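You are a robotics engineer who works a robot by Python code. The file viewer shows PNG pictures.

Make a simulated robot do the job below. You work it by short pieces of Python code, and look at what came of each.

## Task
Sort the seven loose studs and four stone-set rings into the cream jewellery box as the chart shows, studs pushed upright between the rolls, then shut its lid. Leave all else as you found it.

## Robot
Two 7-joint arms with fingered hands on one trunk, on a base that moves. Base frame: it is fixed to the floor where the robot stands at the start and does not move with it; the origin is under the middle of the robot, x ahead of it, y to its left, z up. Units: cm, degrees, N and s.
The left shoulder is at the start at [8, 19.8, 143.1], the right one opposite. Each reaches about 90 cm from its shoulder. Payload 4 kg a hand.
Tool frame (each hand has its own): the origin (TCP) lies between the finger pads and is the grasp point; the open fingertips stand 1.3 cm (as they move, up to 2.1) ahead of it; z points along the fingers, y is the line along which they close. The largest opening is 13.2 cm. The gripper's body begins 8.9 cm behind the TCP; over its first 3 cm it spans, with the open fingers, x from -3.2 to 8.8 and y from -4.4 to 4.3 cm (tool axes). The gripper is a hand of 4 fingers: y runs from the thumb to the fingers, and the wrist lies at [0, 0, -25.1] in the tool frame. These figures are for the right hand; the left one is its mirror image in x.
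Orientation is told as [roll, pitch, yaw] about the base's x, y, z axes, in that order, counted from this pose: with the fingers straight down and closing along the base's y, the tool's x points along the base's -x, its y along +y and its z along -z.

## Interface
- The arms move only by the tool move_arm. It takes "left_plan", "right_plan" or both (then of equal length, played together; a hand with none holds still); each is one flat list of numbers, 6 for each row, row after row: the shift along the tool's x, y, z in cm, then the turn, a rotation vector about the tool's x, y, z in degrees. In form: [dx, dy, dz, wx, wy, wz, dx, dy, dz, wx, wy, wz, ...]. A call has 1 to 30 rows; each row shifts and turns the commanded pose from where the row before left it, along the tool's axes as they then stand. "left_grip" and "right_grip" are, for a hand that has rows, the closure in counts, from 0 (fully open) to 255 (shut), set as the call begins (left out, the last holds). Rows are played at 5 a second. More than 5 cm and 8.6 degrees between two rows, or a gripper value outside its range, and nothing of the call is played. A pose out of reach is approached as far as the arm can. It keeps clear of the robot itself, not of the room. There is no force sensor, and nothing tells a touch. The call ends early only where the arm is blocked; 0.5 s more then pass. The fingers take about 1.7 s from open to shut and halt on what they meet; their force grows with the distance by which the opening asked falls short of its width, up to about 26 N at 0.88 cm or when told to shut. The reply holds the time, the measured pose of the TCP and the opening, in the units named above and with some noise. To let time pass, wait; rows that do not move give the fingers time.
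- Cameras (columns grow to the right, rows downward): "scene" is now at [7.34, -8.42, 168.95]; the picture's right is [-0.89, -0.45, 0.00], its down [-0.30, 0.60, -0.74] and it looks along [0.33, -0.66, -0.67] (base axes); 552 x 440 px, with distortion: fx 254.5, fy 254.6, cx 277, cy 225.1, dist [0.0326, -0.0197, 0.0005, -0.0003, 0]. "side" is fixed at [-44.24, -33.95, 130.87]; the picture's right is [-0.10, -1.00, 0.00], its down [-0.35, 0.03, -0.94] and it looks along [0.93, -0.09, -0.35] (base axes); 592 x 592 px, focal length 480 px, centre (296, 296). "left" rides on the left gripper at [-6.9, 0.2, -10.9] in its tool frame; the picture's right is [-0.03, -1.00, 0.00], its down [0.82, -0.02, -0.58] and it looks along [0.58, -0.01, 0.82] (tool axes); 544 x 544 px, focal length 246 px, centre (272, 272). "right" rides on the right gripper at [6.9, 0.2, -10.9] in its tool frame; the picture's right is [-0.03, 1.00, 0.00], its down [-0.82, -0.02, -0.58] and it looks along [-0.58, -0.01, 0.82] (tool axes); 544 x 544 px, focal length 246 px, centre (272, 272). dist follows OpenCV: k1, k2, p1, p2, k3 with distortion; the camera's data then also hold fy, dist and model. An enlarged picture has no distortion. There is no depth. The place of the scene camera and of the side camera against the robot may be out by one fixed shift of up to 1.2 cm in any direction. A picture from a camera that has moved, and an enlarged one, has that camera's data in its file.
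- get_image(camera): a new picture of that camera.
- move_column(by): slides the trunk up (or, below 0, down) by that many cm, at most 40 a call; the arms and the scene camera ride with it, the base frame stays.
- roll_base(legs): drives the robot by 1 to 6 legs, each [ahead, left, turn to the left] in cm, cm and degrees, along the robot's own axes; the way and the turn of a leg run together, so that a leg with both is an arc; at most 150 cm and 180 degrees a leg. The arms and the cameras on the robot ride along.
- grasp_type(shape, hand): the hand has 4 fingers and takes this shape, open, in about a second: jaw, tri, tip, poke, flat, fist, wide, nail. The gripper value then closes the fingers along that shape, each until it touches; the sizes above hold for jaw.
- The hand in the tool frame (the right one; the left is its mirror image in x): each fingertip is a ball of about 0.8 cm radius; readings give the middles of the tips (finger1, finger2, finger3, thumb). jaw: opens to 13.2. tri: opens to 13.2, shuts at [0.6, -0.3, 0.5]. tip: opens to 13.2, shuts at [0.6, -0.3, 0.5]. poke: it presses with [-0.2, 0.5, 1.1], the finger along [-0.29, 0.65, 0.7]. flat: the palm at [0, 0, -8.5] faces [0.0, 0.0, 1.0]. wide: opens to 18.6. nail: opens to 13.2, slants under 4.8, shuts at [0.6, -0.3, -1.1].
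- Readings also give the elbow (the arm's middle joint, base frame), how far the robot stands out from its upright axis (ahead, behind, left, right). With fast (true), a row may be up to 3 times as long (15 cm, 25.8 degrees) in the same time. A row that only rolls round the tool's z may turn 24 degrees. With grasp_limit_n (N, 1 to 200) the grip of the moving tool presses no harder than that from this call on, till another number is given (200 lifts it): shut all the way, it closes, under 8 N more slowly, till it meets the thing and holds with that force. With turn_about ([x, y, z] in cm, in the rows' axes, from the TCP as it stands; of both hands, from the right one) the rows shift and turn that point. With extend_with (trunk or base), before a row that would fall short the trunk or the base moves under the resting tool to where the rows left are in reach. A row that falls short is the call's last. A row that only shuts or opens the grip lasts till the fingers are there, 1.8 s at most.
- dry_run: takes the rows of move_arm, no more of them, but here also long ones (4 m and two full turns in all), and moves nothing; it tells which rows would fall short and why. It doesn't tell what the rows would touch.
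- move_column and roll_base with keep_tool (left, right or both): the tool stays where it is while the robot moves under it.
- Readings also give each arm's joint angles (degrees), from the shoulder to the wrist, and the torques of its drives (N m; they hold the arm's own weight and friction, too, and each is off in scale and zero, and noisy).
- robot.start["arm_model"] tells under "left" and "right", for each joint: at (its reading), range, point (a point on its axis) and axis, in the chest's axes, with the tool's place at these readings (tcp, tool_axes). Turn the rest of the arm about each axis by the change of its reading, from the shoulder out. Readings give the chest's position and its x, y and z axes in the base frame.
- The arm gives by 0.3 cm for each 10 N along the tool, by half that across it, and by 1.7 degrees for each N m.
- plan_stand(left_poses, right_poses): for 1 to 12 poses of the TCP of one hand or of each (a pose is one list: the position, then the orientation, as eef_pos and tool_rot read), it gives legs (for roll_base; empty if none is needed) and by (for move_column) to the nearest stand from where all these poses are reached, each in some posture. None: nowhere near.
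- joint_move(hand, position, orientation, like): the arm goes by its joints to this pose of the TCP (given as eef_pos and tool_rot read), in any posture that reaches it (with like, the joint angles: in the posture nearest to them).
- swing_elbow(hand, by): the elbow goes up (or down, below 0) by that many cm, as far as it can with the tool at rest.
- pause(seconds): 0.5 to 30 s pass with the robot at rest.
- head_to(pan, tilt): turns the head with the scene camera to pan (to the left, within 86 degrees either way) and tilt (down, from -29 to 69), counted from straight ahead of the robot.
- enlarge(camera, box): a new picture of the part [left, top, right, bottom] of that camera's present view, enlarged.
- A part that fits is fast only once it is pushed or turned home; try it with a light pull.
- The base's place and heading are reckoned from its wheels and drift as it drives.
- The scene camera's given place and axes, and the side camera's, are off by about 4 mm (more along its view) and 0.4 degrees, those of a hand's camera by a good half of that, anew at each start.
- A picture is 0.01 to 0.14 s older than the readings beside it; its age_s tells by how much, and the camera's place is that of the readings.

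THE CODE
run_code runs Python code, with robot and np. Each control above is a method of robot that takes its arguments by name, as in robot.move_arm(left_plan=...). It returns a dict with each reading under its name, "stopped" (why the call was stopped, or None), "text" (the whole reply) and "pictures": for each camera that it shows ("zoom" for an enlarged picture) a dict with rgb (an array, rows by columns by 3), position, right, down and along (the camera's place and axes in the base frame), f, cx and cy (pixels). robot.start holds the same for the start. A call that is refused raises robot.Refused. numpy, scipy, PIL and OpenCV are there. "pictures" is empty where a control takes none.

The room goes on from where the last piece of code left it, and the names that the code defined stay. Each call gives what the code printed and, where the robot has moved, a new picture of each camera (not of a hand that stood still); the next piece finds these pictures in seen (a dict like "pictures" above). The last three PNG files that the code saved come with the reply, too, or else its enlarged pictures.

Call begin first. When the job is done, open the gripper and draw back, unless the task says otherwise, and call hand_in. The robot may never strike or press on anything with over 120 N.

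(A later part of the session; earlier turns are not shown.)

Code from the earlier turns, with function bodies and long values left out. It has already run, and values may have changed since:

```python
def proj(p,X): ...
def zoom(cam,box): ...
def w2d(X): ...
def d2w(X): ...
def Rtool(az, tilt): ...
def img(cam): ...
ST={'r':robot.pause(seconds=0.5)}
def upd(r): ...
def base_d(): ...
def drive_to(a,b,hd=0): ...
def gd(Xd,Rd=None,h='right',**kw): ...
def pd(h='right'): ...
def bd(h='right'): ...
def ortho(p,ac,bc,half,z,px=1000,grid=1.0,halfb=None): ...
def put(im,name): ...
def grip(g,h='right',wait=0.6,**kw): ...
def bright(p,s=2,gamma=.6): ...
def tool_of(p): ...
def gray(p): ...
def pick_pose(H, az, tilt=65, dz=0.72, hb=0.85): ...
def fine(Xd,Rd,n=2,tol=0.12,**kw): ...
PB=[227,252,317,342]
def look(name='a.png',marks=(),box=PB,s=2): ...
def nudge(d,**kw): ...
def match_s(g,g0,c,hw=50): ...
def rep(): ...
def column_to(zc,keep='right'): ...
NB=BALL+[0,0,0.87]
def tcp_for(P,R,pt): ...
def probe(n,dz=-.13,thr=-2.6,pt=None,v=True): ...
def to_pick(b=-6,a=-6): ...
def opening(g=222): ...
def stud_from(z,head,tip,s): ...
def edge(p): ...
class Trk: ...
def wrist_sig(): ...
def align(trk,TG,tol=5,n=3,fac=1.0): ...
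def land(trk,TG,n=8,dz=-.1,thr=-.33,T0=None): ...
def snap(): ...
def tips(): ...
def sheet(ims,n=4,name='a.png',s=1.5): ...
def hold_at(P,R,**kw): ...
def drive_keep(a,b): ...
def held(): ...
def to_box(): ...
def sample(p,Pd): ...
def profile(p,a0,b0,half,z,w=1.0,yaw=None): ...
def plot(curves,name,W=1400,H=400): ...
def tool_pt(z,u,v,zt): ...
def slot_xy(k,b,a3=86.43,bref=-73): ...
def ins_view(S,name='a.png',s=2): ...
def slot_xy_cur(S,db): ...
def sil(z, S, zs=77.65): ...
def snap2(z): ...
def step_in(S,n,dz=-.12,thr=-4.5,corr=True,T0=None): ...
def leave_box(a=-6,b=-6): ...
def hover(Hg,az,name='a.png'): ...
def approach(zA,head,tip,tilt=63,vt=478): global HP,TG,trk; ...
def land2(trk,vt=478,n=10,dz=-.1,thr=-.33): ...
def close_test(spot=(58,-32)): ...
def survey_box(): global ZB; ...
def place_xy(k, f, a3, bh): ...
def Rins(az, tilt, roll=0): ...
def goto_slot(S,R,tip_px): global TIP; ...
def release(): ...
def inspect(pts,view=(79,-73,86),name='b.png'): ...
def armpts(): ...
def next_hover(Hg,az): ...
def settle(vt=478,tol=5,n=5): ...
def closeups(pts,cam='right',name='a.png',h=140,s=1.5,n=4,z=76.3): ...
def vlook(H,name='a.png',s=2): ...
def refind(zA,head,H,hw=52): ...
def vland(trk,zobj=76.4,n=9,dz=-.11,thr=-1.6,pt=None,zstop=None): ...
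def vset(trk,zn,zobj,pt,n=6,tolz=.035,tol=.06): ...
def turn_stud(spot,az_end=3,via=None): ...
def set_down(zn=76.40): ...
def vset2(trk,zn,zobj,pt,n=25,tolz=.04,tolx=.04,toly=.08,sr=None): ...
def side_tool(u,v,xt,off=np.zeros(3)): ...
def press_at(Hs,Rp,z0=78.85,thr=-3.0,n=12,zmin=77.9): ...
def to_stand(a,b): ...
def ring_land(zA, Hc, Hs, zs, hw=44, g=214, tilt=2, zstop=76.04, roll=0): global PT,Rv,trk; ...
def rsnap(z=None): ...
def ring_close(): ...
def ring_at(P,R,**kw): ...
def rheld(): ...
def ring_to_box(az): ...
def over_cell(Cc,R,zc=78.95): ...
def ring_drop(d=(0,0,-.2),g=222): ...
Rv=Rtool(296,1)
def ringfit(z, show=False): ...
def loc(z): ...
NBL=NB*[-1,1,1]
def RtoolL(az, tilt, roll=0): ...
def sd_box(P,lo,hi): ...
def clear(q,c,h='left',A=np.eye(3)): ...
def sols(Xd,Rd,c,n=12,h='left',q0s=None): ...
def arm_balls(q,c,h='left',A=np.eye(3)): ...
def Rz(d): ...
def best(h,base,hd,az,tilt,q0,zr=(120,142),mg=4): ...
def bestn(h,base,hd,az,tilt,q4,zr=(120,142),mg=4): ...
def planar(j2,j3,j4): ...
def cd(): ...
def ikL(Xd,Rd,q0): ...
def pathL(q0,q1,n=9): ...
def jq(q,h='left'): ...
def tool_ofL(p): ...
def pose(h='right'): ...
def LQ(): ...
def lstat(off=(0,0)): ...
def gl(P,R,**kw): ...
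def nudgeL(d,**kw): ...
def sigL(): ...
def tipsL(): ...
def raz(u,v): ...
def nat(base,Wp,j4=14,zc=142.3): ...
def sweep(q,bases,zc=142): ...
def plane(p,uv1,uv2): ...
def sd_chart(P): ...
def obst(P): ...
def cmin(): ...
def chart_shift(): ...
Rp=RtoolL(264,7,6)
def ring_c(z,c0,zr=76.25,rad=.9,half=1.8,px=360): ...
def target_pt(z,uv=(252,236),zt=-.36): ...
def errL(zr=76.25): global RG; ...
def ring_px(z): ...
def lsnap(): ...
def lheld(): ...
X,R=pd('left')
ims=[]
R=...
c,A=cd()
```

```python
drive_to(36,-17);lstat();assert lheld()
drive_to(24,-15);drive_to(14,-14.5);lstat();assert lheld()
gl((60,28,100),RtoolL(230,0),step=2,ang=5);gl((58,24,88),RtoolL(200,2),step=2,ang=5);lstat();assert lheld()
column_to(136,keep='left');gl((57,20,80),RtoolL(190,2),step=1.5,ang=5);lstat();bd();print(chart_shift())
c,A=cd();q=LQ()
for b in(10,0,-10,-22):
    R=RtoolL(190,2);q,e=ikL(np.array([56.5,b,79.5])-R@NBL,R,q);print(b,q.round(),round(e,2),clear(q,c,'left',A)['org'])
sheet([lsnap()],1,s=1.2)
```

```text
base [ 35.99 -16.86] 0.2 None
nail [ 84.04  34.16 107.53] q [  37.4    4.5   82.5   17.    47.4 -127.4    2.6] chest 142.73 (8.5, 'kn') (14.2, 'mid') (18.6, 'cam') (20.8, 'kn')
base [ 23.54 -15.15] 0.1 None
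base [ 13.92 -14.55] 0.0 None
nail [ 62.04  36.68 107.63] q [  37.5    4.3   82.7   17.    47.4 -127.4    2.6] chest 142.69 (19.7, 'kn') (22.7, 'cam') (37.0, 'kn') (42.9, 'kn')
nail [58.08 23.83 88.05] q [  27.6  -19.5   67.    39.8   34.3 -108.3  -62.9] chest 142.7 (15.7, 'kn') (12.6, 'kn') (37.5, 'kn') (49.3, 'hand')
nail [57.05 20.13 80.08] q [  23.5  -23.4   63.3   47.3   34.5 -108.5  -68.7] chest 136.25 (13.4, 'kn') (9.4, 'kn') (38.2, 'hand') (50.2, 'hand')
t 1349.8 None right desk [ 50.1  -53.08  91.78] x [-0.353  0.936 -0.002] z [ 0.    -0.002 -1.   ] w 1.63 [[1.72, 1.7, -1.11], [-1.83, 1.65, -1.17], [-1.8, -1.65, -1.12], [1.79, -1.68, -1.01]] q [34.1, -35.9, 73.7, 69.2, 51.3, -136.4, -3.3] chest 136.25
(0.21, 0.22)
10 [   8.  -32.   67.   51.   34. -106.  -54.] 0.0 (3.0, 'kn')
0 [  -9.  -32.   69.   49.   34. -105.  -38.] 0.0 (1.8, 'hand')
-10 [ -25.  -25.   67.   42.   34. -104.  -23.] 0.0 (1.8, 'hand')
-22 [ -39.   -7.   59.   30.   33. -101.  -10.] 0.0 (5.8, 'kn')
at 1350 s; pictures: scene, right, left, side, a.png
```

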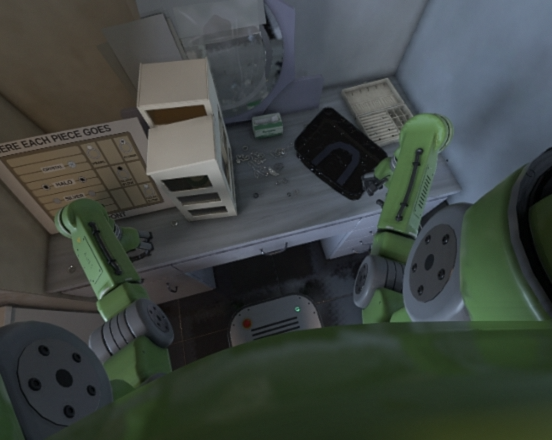

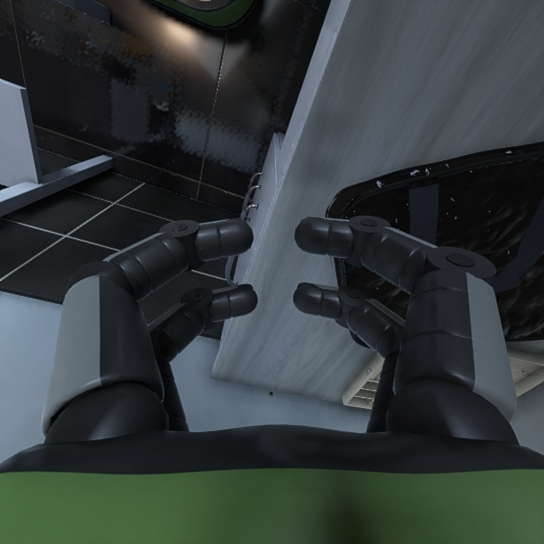

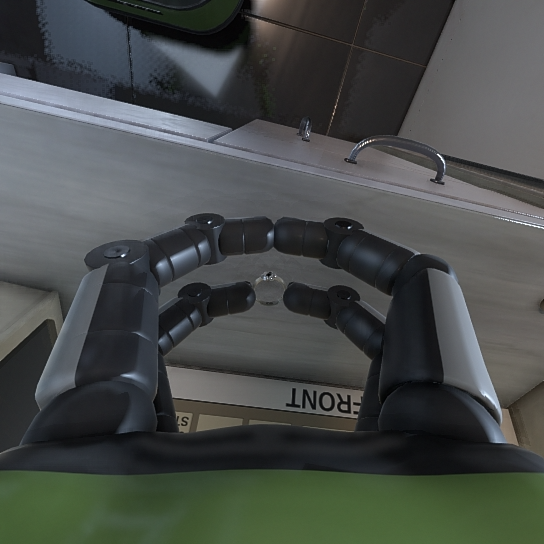

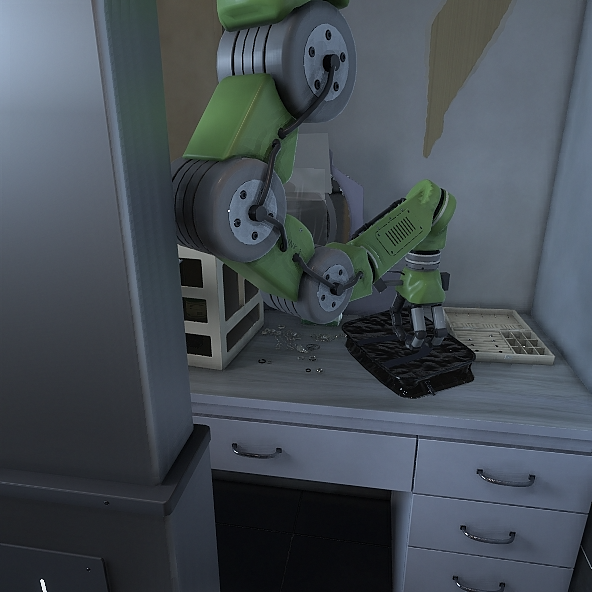

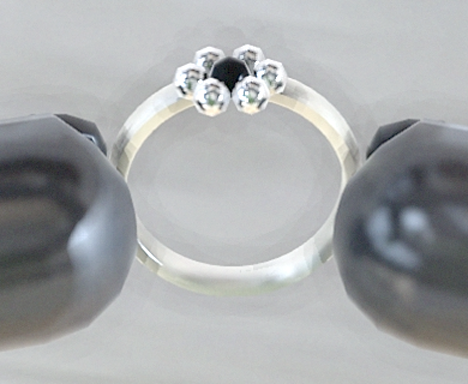

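```python
Rb=RtoolL(180,-10)
gl((55.8,16,79.5),Rb,step=1.5,ang=4);lstat()
for b in(6,-4,-14,-23):
    gl((55.8,b,79.5),Rb,step=2);lstat()
    if cmin()<3 or not lheld(): print('STOP');break
else:
    Rs=RtoolL(200,7,6);gl((58,-24,78.5),RtoolL(200,3,2),step=1,ang=4);lstat()
sheet([lsnap()],1,s=1.2)
```

```text
nail [55.79 15.9  79.33] q [ 20.9 -38.9  61.5  64.1  30.8 -92.1 -84.1] chest 136.15 (15.6, 'kn') (7.6, 'kn') (41.3, 'hand') (54.0, 'hand')
STOPPED stopped in row 3 (left hand): the arm was blocked; the commanded pose is now the measured one
nail [55.58 12.88 79.43] q [ 15.5 -40.7  59.9  69.5  30.7 -94.7 -77.4] chest 135.38 (15.8, 'kn') (6.3, 'kn') (41.3, 'hand') (54.2, 'hand')
STOPPED stopped in row 2 (left hand): the arm was blocked; the commanded pose is now the measured one
nail [55.58 12.62 79.33] q [ 15.  -40.3  59.   70.6  30.9 -95.3 -76.6] chest 135.33 (15.8, 'kn') (6.1, 'kn') (41.2, 'hand') (54.1, 'hand')
STOPPED stopped in row 2 (left hand): the arm was blocked; the commanded pose is now the measured one
nail [55.67 12.03 79.52] q [ 13.7 -40.5  59.1  69.8  30.2 -94.2 -75.8] chest 135.81 (15.9, 'kn') (6.0, 'kn') (41.2, 'hand') (54.2, 'hand')
STOPPED stopped in row 2 (left hand): the arm was blocked; the commanded pose is now the measured one
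nail [55.62 11.86 79.59] q [ 13.3 -40.4  58.2  72.7  31.3 -96.8 -74.2] chest 135.02 (16.0, 'kn') (6.0, 'kn') (41.2, 'hand') (54.2, 'hand')
STOPPED stopped in row 3 (left hand): the arm was blocked; the commanded pose is now the measured one
nail [55.65 11.15 79.59] q [ 11.5 -40.5  58.3  71.7  30.3 -95.6 -72.6] chest 135.39 (15.8, 'kn') (5.7, 'kn') (41.1, 'hand') (54.1, 'hand')
at 1357 s; pictures: scene, left, side, a.png
```

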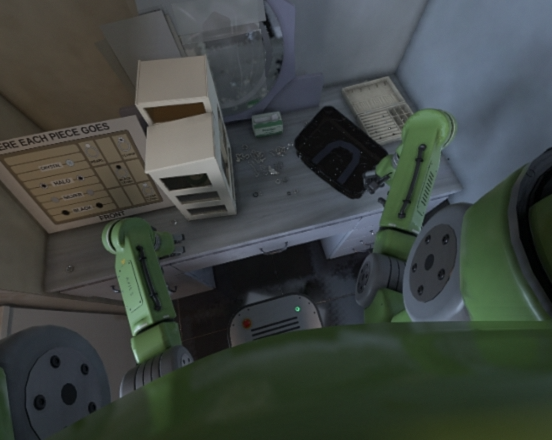

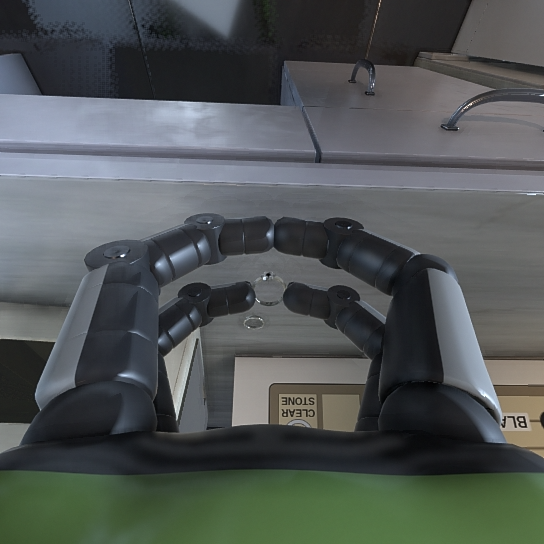

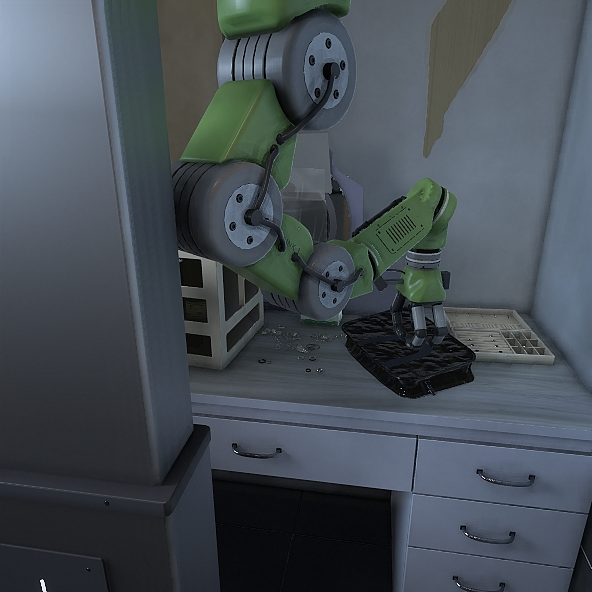

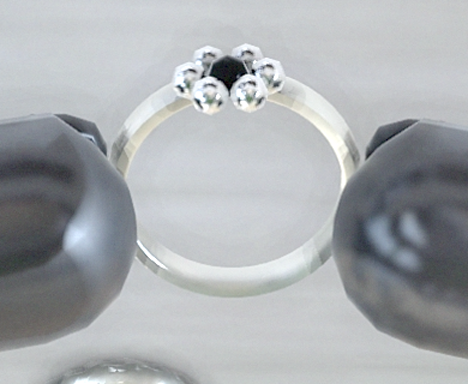

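```python
class Blocked(Exception): pass
def play(rows,h='right',grip=None,**kw):
    for i in range(0,len(rows),30):
        a={h+'_plan':[float(round(v,4)) for row in rows[i:i+30] for v in row]}
        if grip is not None: a[h+'_grip']=int(grip)
        r=upd(robot.move_arm(**a,**kw))
        if r['stopped']: raise Blocked(r['stopped'])
    return r
print(ST['r']['left_joint torques'])
gl((56.5,16,79.8),RtoolL(180,-3),step=1.5,ang=3);lstat()
r=upd(robot.roll_base(legs=[[-8.,0.,0.]],keep_tool='left'));print(r['stopped'],base_d());lstat();print(lheld());bd()
c,A=cd();q=LQ()
for b in(10,0,-10,-22):
    R=RtoolL(180,-6);q,e=ikL(np.array([55.8,b,79.5])-R@NBL,R,q);print(b,q.round(),round(e,2),clear(q,c,'left',A)['org'])
```

```text
[1.13, 2.34, 10.18, 7.52, -0.23, 0.07, 0.14]
nail [56.51 15.96 79.96] q [  18.8  -31.    59.7   62.    34.6 -106.4  -75. ] chest 135.4 (14.8, 'kn') (6.7, 'kn') (39.4, 'hand') (52.1, 'hand')
None (array([  6.64229514, -14.31874699]), 0.3000000000000007)
nail [56.73 16.07 79.91] q [  15.1  -12.    53.4   47.8   33.3 -104.3  -72.3] chest 135.41 (14.6, 'kn') (6.6, 'kn') (39.2, 'hand') (51.9, 'hand')
True
t 1360.1 None right desk [ 42.33 -53.1   92.04] x [-0.352  0.936 -0.003] z [-0.    -0.003 -1.   ] w 1.63 [[1.72, 1.7, -1.11], [-1.83, 1.65, -1.17], [-1.8, -1.65, -1.12], [1.79, -1.68, -1.01]] q [34.1, -38.3, 79.5, 65.5, 50.7, -135.6, -3.9] chest 135.41
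10 [   7.  -20.   56.   54.   32. -100.  -67.] 0.01 (5.2, 'kn')
0 [  -8.  -20.   57.   52.   30. -100.  -51.] 0.0 (4.3, 'hand')
-10 [-22. -14.  55.  46.  28. -99. -37.] 0.0 (4.3, 'hand')
-22 [-36.   3.  48.  34.  25. -95. -25.] 0.0 (6.1, 'kn')
at 1360 s; pictures: scene, right, left, side
```

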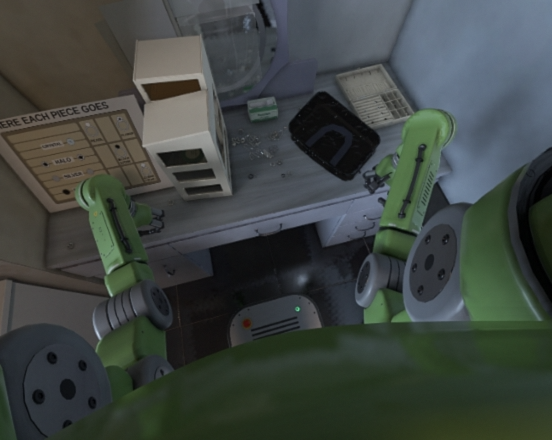

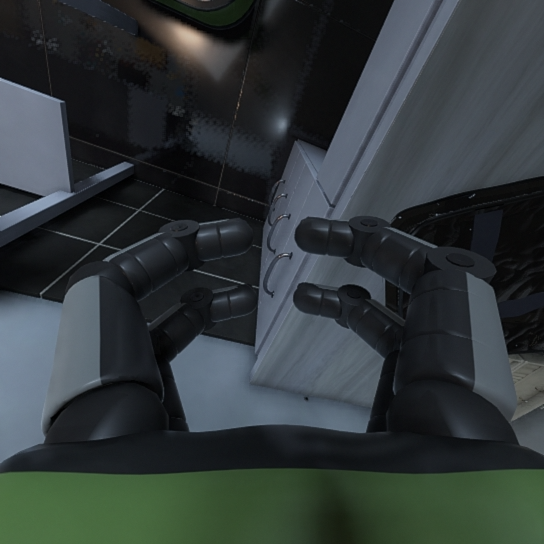

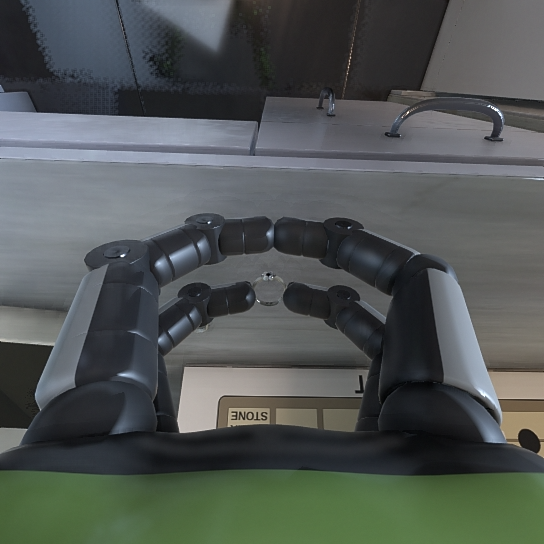

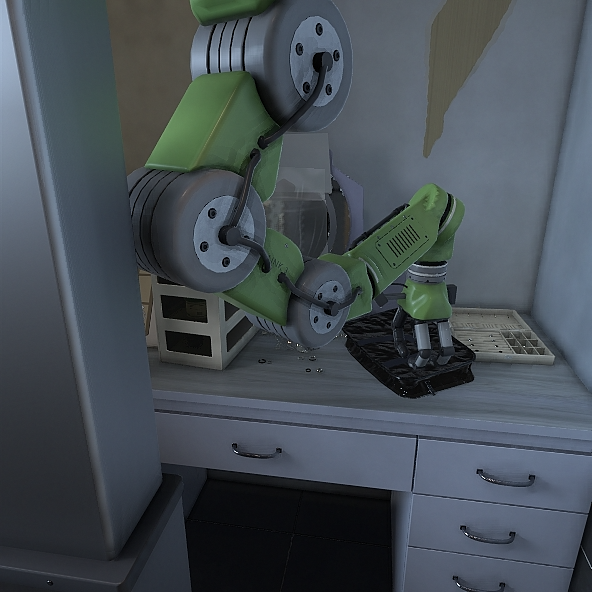

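```python
gd((49,-54,92),Rtool(110,0),step=2);bd()
Rb=RtoolL(180,-7)
for b in(10,2,-6,-14,-23):
    gl((55.8,b,79.5),Rb,step=2,ang=3);lstat()
    assert cmin()>2.5 and lheld() and LQ()[1]>-33
gl((58,-24,78.3),RtoolL(198,4,3),step=1,ang=4);lstat()
sheet([lsnap()],1,s=1.2)
```

```text
t 1361.9 None right desk [ 48.85 -53.93  92.09] x [-0.346  0.938 -0.003] z [ 0.003 -0.002 -1.   ] w 1.63 [[1.72, 1.7, -1.11], [-1.83, 1.65, -1.17], [-1.8, -1.65, -1.12], [1.79, -1.68, -1.01]] q [30.0, -22.9, 75.5, 52.8, 49.0, -133.0, -1.0] chest 135.47
nail [55.86  9.92 79.54] q [  7.2 -20.9  55.7  54.6  31.2 -99.2 -67. ] chest 135.47 (15.4, 'kn') (5.2, 'kn') (40.4, 'hand') (53.4, 'hand')
nail [55.95  2.   79.35] q [ -5.  -21.6  56.8  53.8  29.4 -98.5 -54.9] chest 135.47 (15.3, 'kn') (4.3, 'hand') (40.3, 'hand') (53.3, 'hand')
nail [56.03 -6.07 79.31] q [-17.1 -18.2  56.4  50.   27.6 -98.  -42.9] chest 135.45 (17.3, 'kn') (4.5, 'hand') (40.5, 'hand') (53.5, 'hand')
nail [ 55.46 -13.88  79.77] q [-27.7 -12.8  55.3  45.2  26.4 -97.4 -32.4] chest 135.45 (22.2, 'kn') (5.1, 'hand') (41.0, 'hand') (54.0, 'hand')
nail [ 55.81 -23.09  79.32] q [-37.8   3.3  47.1  33.7  23.9 -94.2 -23.3] chest 135.34 (28.8, 'kn') (6.8, 'kn') (40.4, 'hand') (53.4, 'hand')
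nail [ 58.   -24.03  78.5 ] q [-34.8  30.5  28.7  14.9  29.8 -94.  -10. ] chest 135.34 (29.1, 'kn') (6.6, 'kn') (35.2, 'hand') (48.2, 'hand')
at 1371 s; pictures: scene, right, left, side, a.png
```

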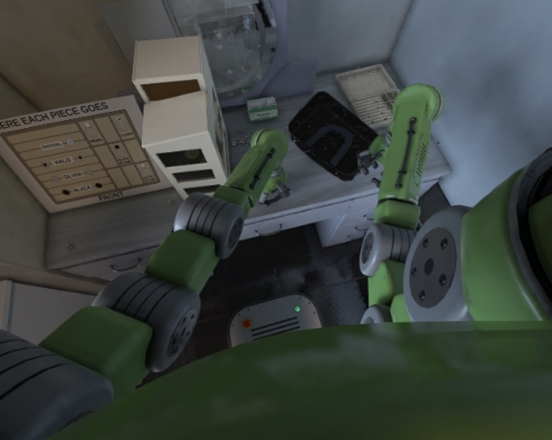

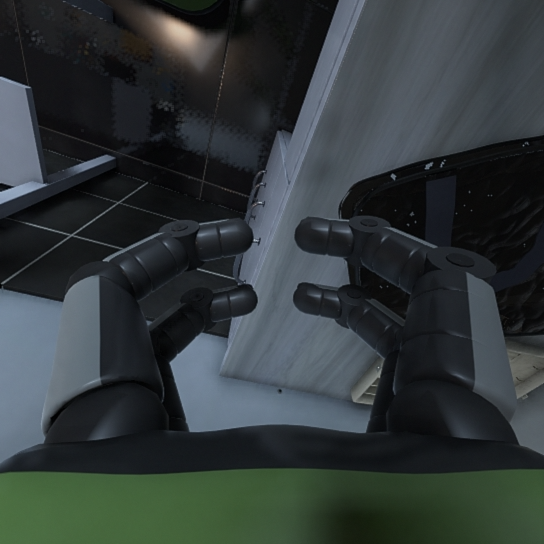

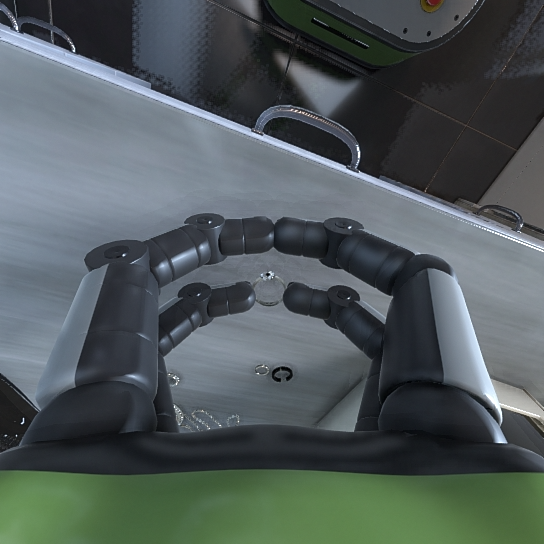

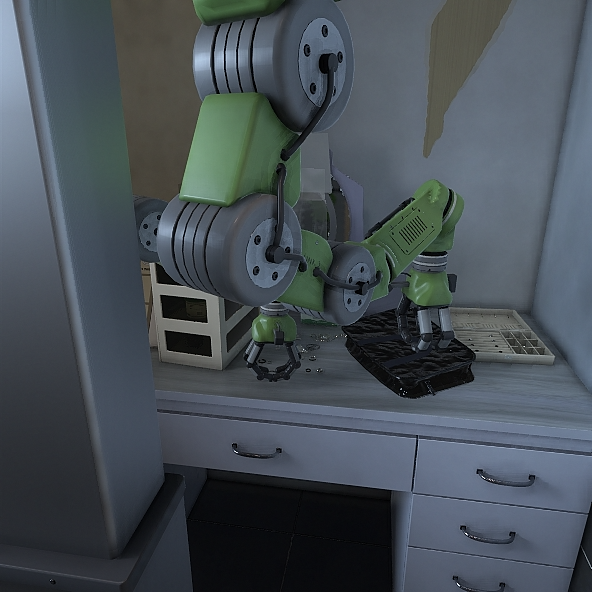

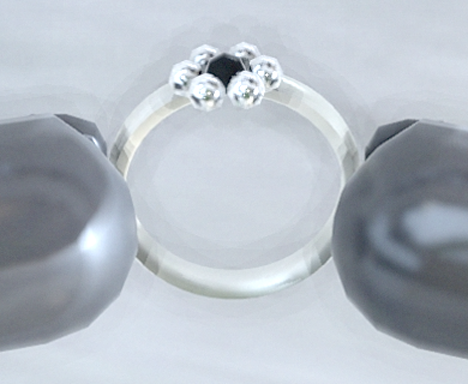

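```python
Rs=RtoolL(198,4,2)
gl((58,-24,77.0),Rs,step=.6);lstat();gl((58,-24,76.5),Rs,step=.3);lstat();Ts=[sigL()];ims=[lsnap()]
for i in range(5):
    X,R=pd('left');zn=(X+R@NBL)[2]
    if zn<76.17: break
    nudgeL((0,0,-.1));d=sigL()-np.median(Ts,axis=0);Ts.append(sigL());print(round(zn,2),d[:3].sum().round(1))
    if d[:3].sum()<-2: break
ims.append(lsnap());grip(216,h='left',wait=.8);ims.append(lsnap())
X,R=pd('left');gd(X+[0,0,1],R,h='left',step=.5);gd(X+[0,0,4],R,h='left',step=1.5)
p=img('left');uv=proj(p,d2w((58,-24,76.25)));z=zoom('left',[uv[0]-45,uv[1]-45,uv[0]+45,uv[1]+45]);RG=ring_c(z,(58,-24));print(RG)
sheet(ims,3,s=1.2);put(ortho(z,RG[0],RG[1],2,76.25,600,.5),'b.png')
```

```text
nail [ 58.03 -24.1   76.99] q [-34.4  34.1  22.7  14.4  28.7 -90.2 -11.8] chest 135.34 (28.6, 'kn') (6.5, 'kn') (34.9, 'hand') (47.9, 'hand')
nail [ 58.14 -23.96  76.47] q [-34.3  33.   22.9  15.2  28.5 -89.  -12.5] chest 135.34 (28.5, 'kn') (6.5, 'kn') (35.2, 'hand') (48.2, 'hand')
76.47 0.5
76.24 -0.4
76.24 -0.2
76.31 -1.3
[ 58.075 -23.675]
at 1379 s; pictures: scene, left, side, a.png, b.png
```

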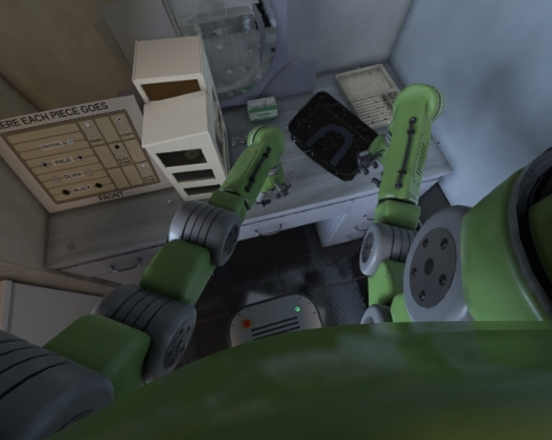

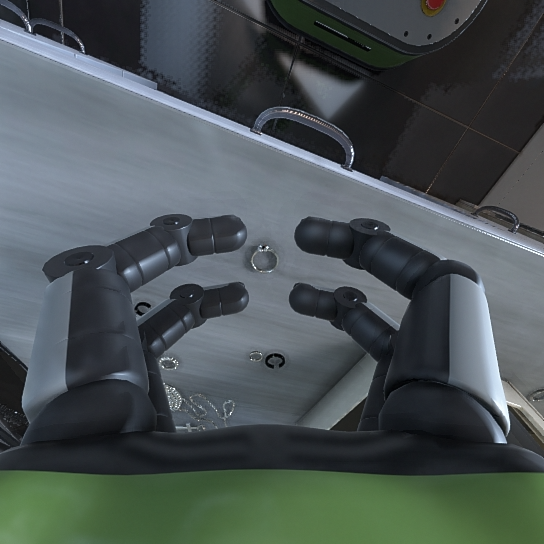

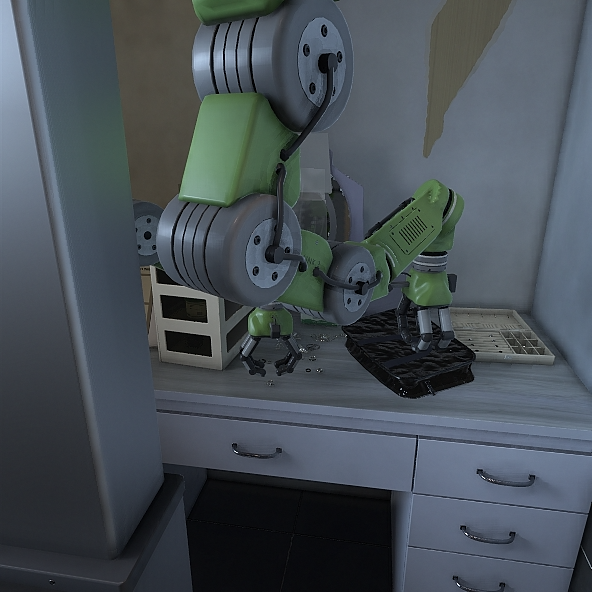

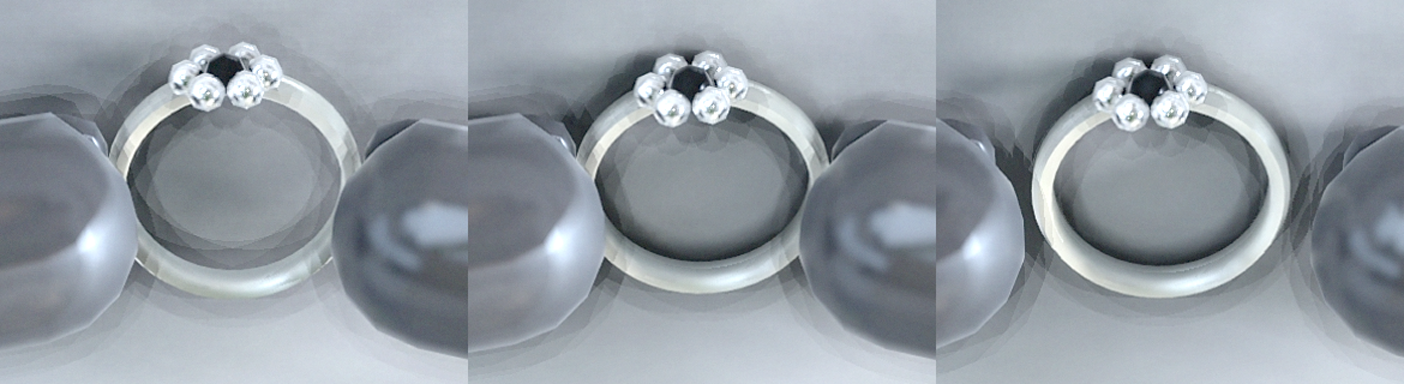

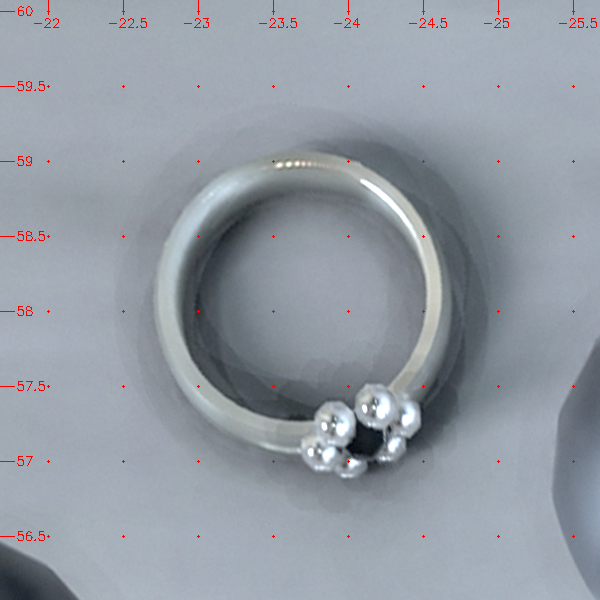

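```python
gl((55,-22,86),RtoolL(185,-5),step=2);gl((50,0,93),RtoolL(180,-7),step=3);gl((49,20,100),RtoolL(190,-8),step=3);lstat()
for q in([42,-25,70,55,50,-125,-70],[45,-25,80,55,55,-135,-70],[45,-28,70,60,50,-125,-70]):
    P,r,nm,X,R=arm_balls(q,np.array([34,-22,124.]));print(q,X.round(),R[:,2].round(2),clear(q,np.array([34,-22,124.])),'zmin',(P[:,2]-r).min().round())
    P,r,nm,X,R=arm_balls(q,np.array([6.6,-8,131.]));print('    ',X.round(),(P[:,1]+r).max().round(),(P[:,2]-r).min().round())
```

```text
Traceback (most recent call last):
  File "code204", line 13, in gl
    def gl(P,R,**kw): return gd(np.array(P,float)-R@NBL,R,h='left',about=NBL,**kw)
                             ~~^^^^^^^^^^^^^^^^^^^^^^^^^^^^^^^^^^^^^^^^^^^^^^^^^^^
  File "code19", line 4, in gd
    return goto(d2w(Xd),None if Rd is None else D@Rd,h,**kw)
  File "code14", line 26, in goto
    return play(rows_to(X0,Ra,np.array(X,float),R,step,ang,about),h,grip,**kw)
  File "code228", line 7, in play
    if r['stopped']: raise Blocked(r['stopped'])
                     ^^^^^^^^^^^^^^^^^^^^^^^^^^^
Blocked: stopped in row 5 (left hand): the arm was blocked (arm near the robot's body); the commanded pose is now the measured one
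at 1385 s; pictures: scene, left, side
```

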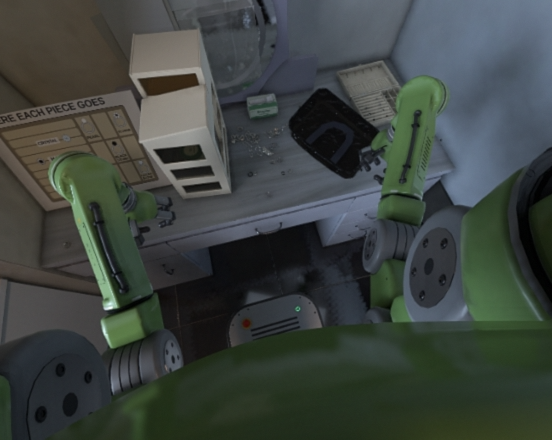

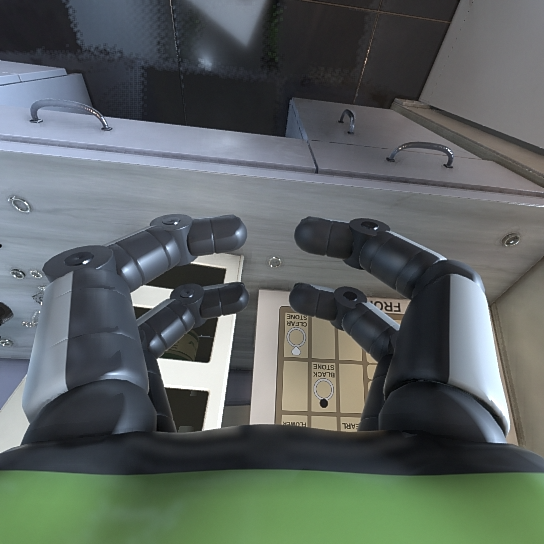

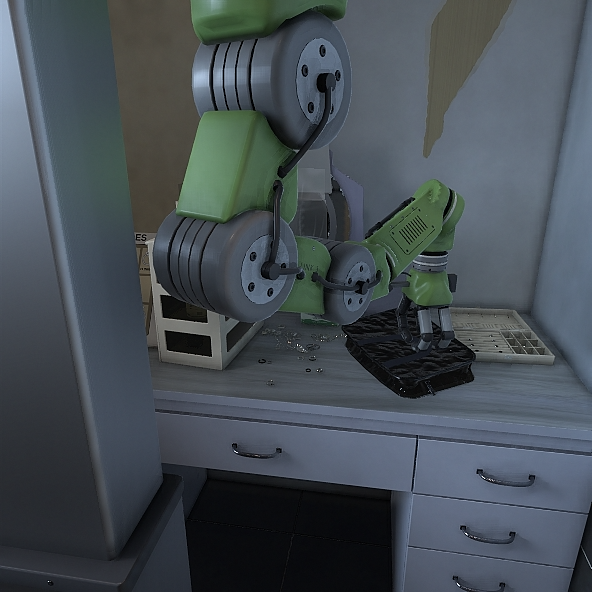

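```python
lstat();bd()
for q in([42,-22,70,55,50,-125,-70],[45,-22,80,50,55,-135,-70],[48,-25,75,55,50,-125,-70]):
    P,r,nm,X,R=arm_balls(q,np.array([34,-22,124.]));print(q,X.round(),R[:,2].round(2),clear(q,np.array([34,-22,124.])),'zmin',(P[:,2]-r).min().round())
    P,r,nm,X,R=arm_balls(q,np.array([6.6,-14.3,131.]));print('    ',X.round(),(P[:,1]+r).max().round(),(P[:,2]-r).min().round())
```

```text
nail [49.65  7.89 95.91] q [   4.5  -47.6   85.9   75.2   50.1 -134.5  -40.5] chest 133.99 (29.2, 'kn') (11.1, 'hand') (46.8, 'hand') (59.8, 'hand')
t 1384.8 stopped in row 5 (left hand): the arm was blocked (arm near the robot's body); the commanded pose is now the measured one right desk [ 48.95 -54.17  91.91] x [-0.347  0.938 -0.002] z [ 0.002 -0.001 -1.   ] w 1.63 [[1.72, 1.7, -1.11], [-1.83, 1.65, -1.17], [-1.8, -1.65, -1.12], [1.79, -1.68, -1.01]] q [30.1, -24.5, 82.1, 47.7, 49.1, -133.1, -1.0] chest 133.99
[42, -22, 70, 55, 50, -125, -70] [74. 23. 78.] [ 0.1  -0.05 -0.99] {'chart': (-0.9, 'kn'), 'org': (3.4, 'elb'), 'wallL': (20.0, 'kn'), 'wallB': (33.2, 'kn'), 'board': (21.5, 'kn')} zmin 81.0
     [46. 30. 85.] 38.0 88.0
[45, -22, 80, 50, 55, -135, -70] [72. 25. 84.] [ 0.08 -0.03 -1.  ] {'chart': (0.9, 'kn'), 'org': (4.0, 'elb'), 'wallL': (17.6, 'kn'), 'wallB': (34.9, 'kn'), 'board': (23.8, 'kn')} zmin 86.0
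     [45. 33. 91.] 40.0 93.0
[48, -25, 75, 55, 50, -125, -70] [71. 26. 80.] [ 0.13 -0.01 -0.99] {'chart': (-0.1, 'kn'), 'org': (5.3, 'elb'), 'wallL': (16.8, 'kn'), 'wallB': (35.5, 'kn'), 'board': (24.9, 'kn')} zmin 83.0
     [44. 34. 87.] 41.0 90.0
at 1385 s; pictures: none, as the robot has not moved
```

```python
q0=LQ();QS=[[20,-25,80,55,55,-138,-55],[50,-25,82,55,55,-138,-60],[72,-54,88,84,65,-150,-50]]
for q in QS:
    pathL(q0,np.array(q),4);q0=np.array(q);print()
print(clear(QS[-1],np.array([34,-22,124.])),arm_balls(QS[-1],np.array([34,-22,124.]))[3].round())
```

```text
0.0 tcp [48.  8. 96.] bmax 15.0 zmin 98.0 amax 51.0
0.33 tcp [49. 11. 95.] bmax 18.0 zmin 98.0 amax 53.0
0.67 tcp [51. 14. 94.] bmax 21.0 zmin 97.0 amax 55.0
1.0 tcp [52. 18. 94.] bmax 25.0 zmin 97.0 amax 56.0

0.0 tcp [52. 18. 94.] bmax 25.0 zmin 97.0 amax 56.0
0.33 tcp [49. 24. 95.] bmax 31.0 zmin 97.0 amax 53.0
0.67 tcp [46. 30. 95.] bmax 37.0 zmin 98.0 amax 50.0
1.0 tcp [41. 36. 96.] bmax 42.0 zmin 99.0 amax 46.0

0.0 tcp [41. 36. 96.] bmax 42.0 zmin 99.0 amax 46.0
0.33 tcp [35. 35. 96.] bmax 42.0 zmin 99.0 amax 41.0
0.67 tcp [29. 34. 97.] bmax 41.0 zmin 100.0 amax 35.0
1.0 tcp [25. 33. 98.] bmax 39.0 zmin 101.0 amax 31.0

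{'chart': (18.5, 'kn'), 'org': (12.6, 'elb'), 'wallL': (18.7, 'kn'), 'wallB': (52.6, 'kn'), 'board': (41.3, 'kn')} [52. 25. 88.]
at 1385 s; pictures: none, as the robot has not moved
```

```python
for q in QS:
    r=jq(q)
    assert not r['stopped'] and np.abs(LQ()-q).max()<25
drive_to(7,-10);column_to(131);bd()
opening(212)
gd((55,-40,88),Rtool(150,2),step=3);Rv=Rtool(190,3);gd(tcp_for((58.1,-23.7,80),Rv,NB),Rv,step=2.5);bd()
p=img('right');uv=proj(p,d2w((58.1,-23.7,76.25)));z=zoom('right',[uv[0]-45,uv[1]-45,uv[0]+45,uv[1]+45]);RG=ring_c(z,(58.1,-23.7));print(RG);put(ortho(z,RG[0],RG[1],2,76.25,600,.5),'b.png')
```

```text
Traceback (most recent call last):
  File "code234", line 2, in <module>
    r=jq(q)
  File "code202", line 2, in jq
    c,A=chest();X,R=fk(q,h);r=upd(robot.joint_move(hand=h,position=(c+A@X).tolist(),orientation=R2rpy(A@R).tolist(),like=[float(v) for v in q]));print(r['stopped'],r[h+'_joint angles'],pd(h)[0].round(1),r['chest position'][2]);return r
                                  ~~~~~~~~~~~~~~~~^^^^^^^^^^^^^^^^^^^^^^^^^^^^^^^^^^^^^^^^^^^^^^^^^^^^^^^^^^^^^^^^^^^^^^^^^^^^^^^^^^^^^^^^^^^^^
Refused: it found no way there; nothing moved
at 1385 s; pictures: scene, side
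```

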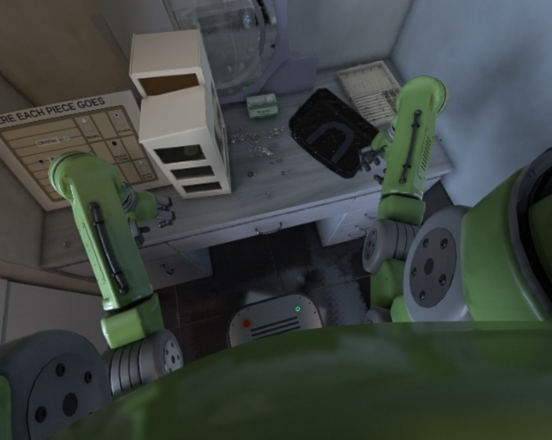

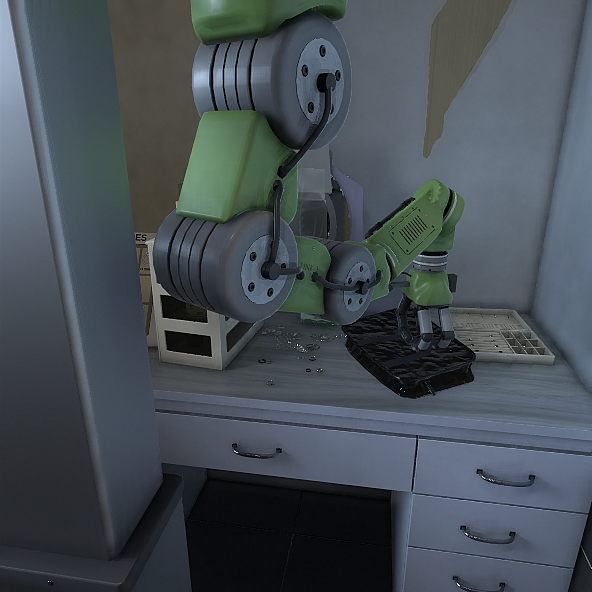

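```python
gl((53,8,93),RtoolL(185,2),step=1.5,ang=3);lstat();gl((53,18,93),RtoolL(185,2),step=2);lstat()
for q in QS[1:]:
    r=jq(q)
    assert not r['stopped'] and np.abs(LQ()-q).max()<25
```

```text
nail [52.98  7.93 92.82] q [   4.2  -30.2   84.5   51.8   52.8 -138.2  -36.7] chest 134.36 (24.1, 'kn') (6.1, 'hand') (41.4, 'hand') (54.4, 'hand')
nail [53.   17.85 92.96] q [  18.4  -23.4   80.1   49.3   51.7 -137.7  -51.5] chest 134.8 (23.7, 'kn') (10.0, 'kn') (41.9, 'hand') (54.4, 'hand')
None [50.1, -25.7, 83.3, 53.7, 54.3, -137.0, -60.7] [41.1 35.7 96.4] 134.8
None [72.2, -55.8, 91.2, 82.2, 64.3, -149.1, -51.2] [24.6 32.9 99.1] 134.27
at 1391 s; pictures: scene, left, side
```

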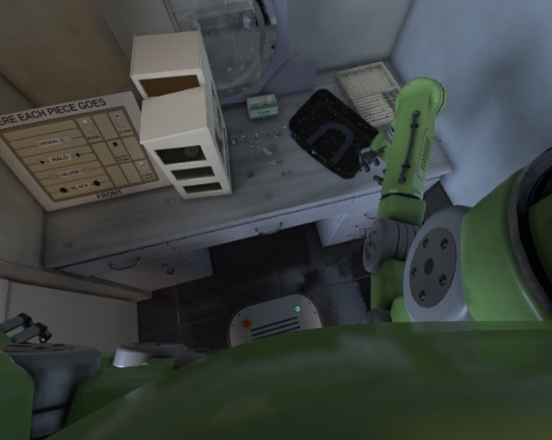

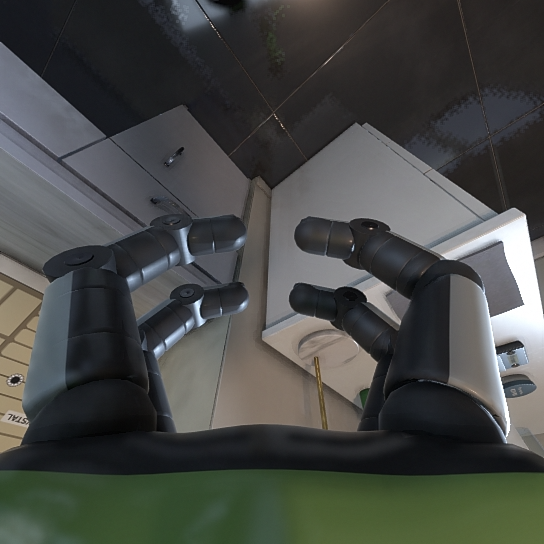

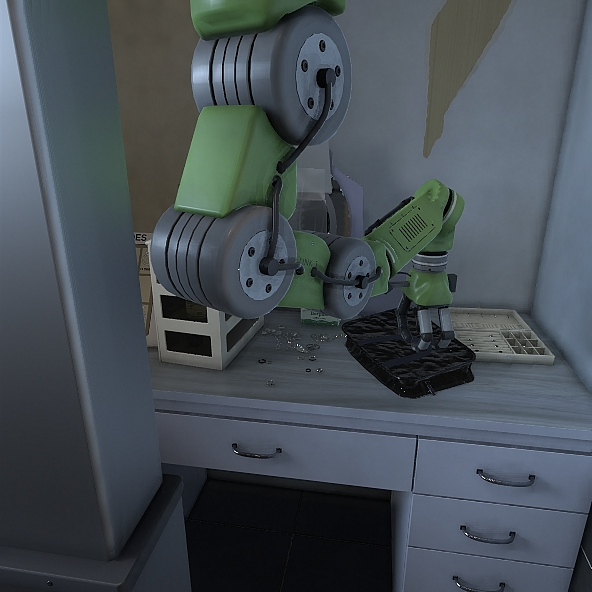

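```python
opening(212)
gd((56,-44,88),Rtool(150,2),step=3);bd();Rv=Rtool(190,3);gd(tcp_for((58.1,-23.7,79),Rv,NB),Rv,step=2.5);bd()
p=img('right');uv=proj(p,d2w((58.1,-23.7,76.25)));z=zoom('right',[uv[0]-45,uv[1]-45,uv[0]+45,uv[1]+45]);RG=ring_c(z,(58.1,-23.7));print(RG);put(ortho(z,RG[0],RG[1],2,76.25,600,.5),'b.png')
```

```text
t 1394.9 None right desk [ 56.09 -44.23  88.01] x [-0.867  0.498  0.032] z [-0.026  0.018 -0.999] w 2.05 [[1.83, 1.92, -1.15], [-1.85, 1.89, -1.09], [-1.71, -1.93, -0.99], [1.78, -1.9, -1.16]] q [14.0, -12.0, 70.2, 40.1, 44.1, -124.3, -30.4] chest 134.49
t 1397.2 None right desk [ 56.44 -23.86  78.87] x [-0.983 -0.174  0.054] z [-0.053 -0.011 -0.999] w 2.06 [[1.83, 1.92, -1.15], [-1.85, 1.89, -1.09], [-1.71, -1.93, -0.99], [1.78, -1.9, -1.16]] q [-13.7, -3.0, 52.9, 35.4, 34.3, -107.3, -51.9] chest 134.87
[ 58.225 -23.405]
at 1397 s; pictures: scene, right, side, b.png
```

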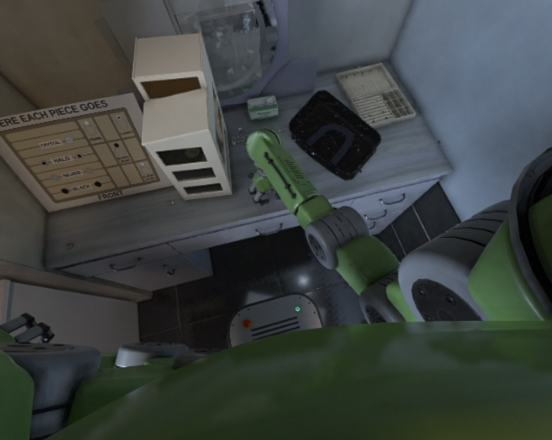

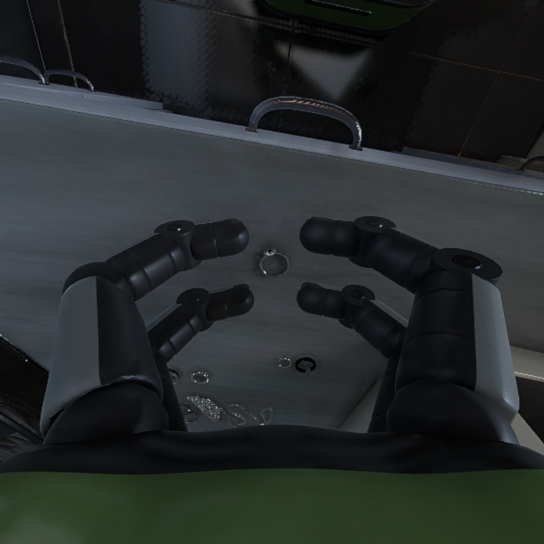

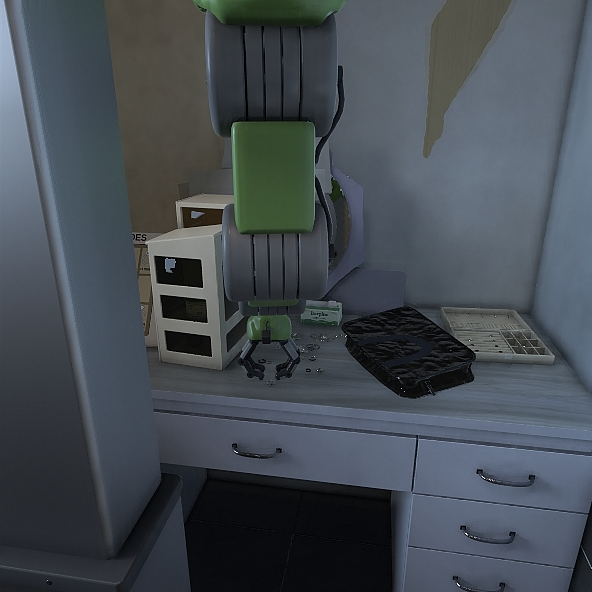

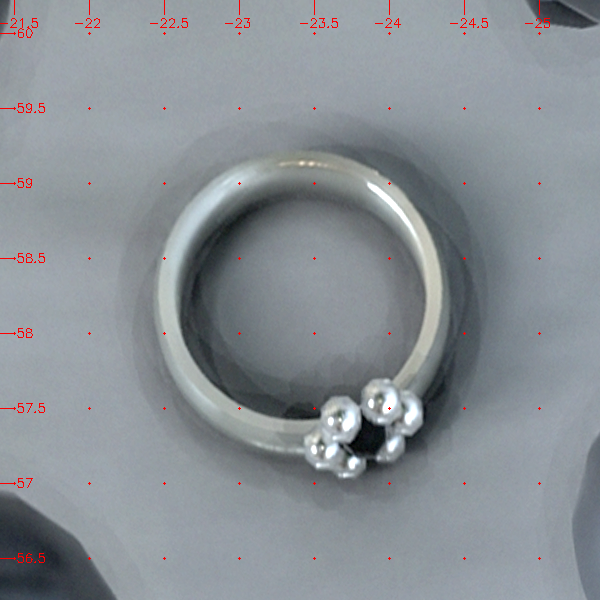

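```python
PTR=np.array([-1.8,.16,-.4])
def errR(zr=76.25):
    global RG
    z=zoom('right',PB);X,R=tool_of(z);RG=ring_c(z,RG,zr);B=w2d(X+R@PTR);e=RG-B[:2];N=w2d(X+R@NB)
    print('ring',RG.round(2),'e',e.round(2),'nail z',N[2].round(2),wrist_sig()[:3]);return e,N[2],z
fine(tcp_for((*RG,77.3),Rv,NB),Rv,step=.8)
for zt in(76.8,76.5,76.25):
    e,zn,z=errR();nudge((*np.clip(e*.8,-.3,.3),np.clip(zt-zn,-.5,.2)))
grip(219);Ts=[wrist_sig()]
for i in range(6):
    e,zn,z=errR();d=wrist_sig()-np.median(Ts,axis=0);Ts.append(wrist_sig());print('   ',d[:3].sum().round(1))
    if d[:3].sum()<-1.8 or zn<75.95: break
    nudge((*np.clip(e*.7,-.1,.1),-.08))
put(bright(z,1.3),'a.png')
```

```text
ring [ 58.14 -23.5 ] e [-0.07 -0.15] nail z 77.31 [10.35 14.95  4.01]
ring [ 58.18 -23.41] e [-0.11 -0.03] nail z 76.79 [10.83 14.87  4.43]
ring [ 58.21 -23.43] e [-0.09 -0.06] nail z 76.4 [10.25 14.77  3.99]
ring [ 58.06 -23.4 ] e [0.22 0.  ] nail z 76.33 [10.91 14.33  3.74]
    0.0
ring [ 58.   -23.47] e [0.02 0.02] nail z 76.12 [10.89 14.23  3.93]
    0.1
ring [ 58.05 -23.33] e [-0.04 -0.06] nail z 76.08 [10.89 14.1   3.75]
    -0.2
ring [ 58.14 -23.45] e [ 0.1  -0.06] nail z 76.08 [11.42 14.3   3.63]
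    0.4
ring [ 58.12 -23.45] e [-0.02  0.02] nail z 75.9 [10.25 14.39  4.31]
    -0.0
at 1404 s; pictures: scene, right, side, a.png
```

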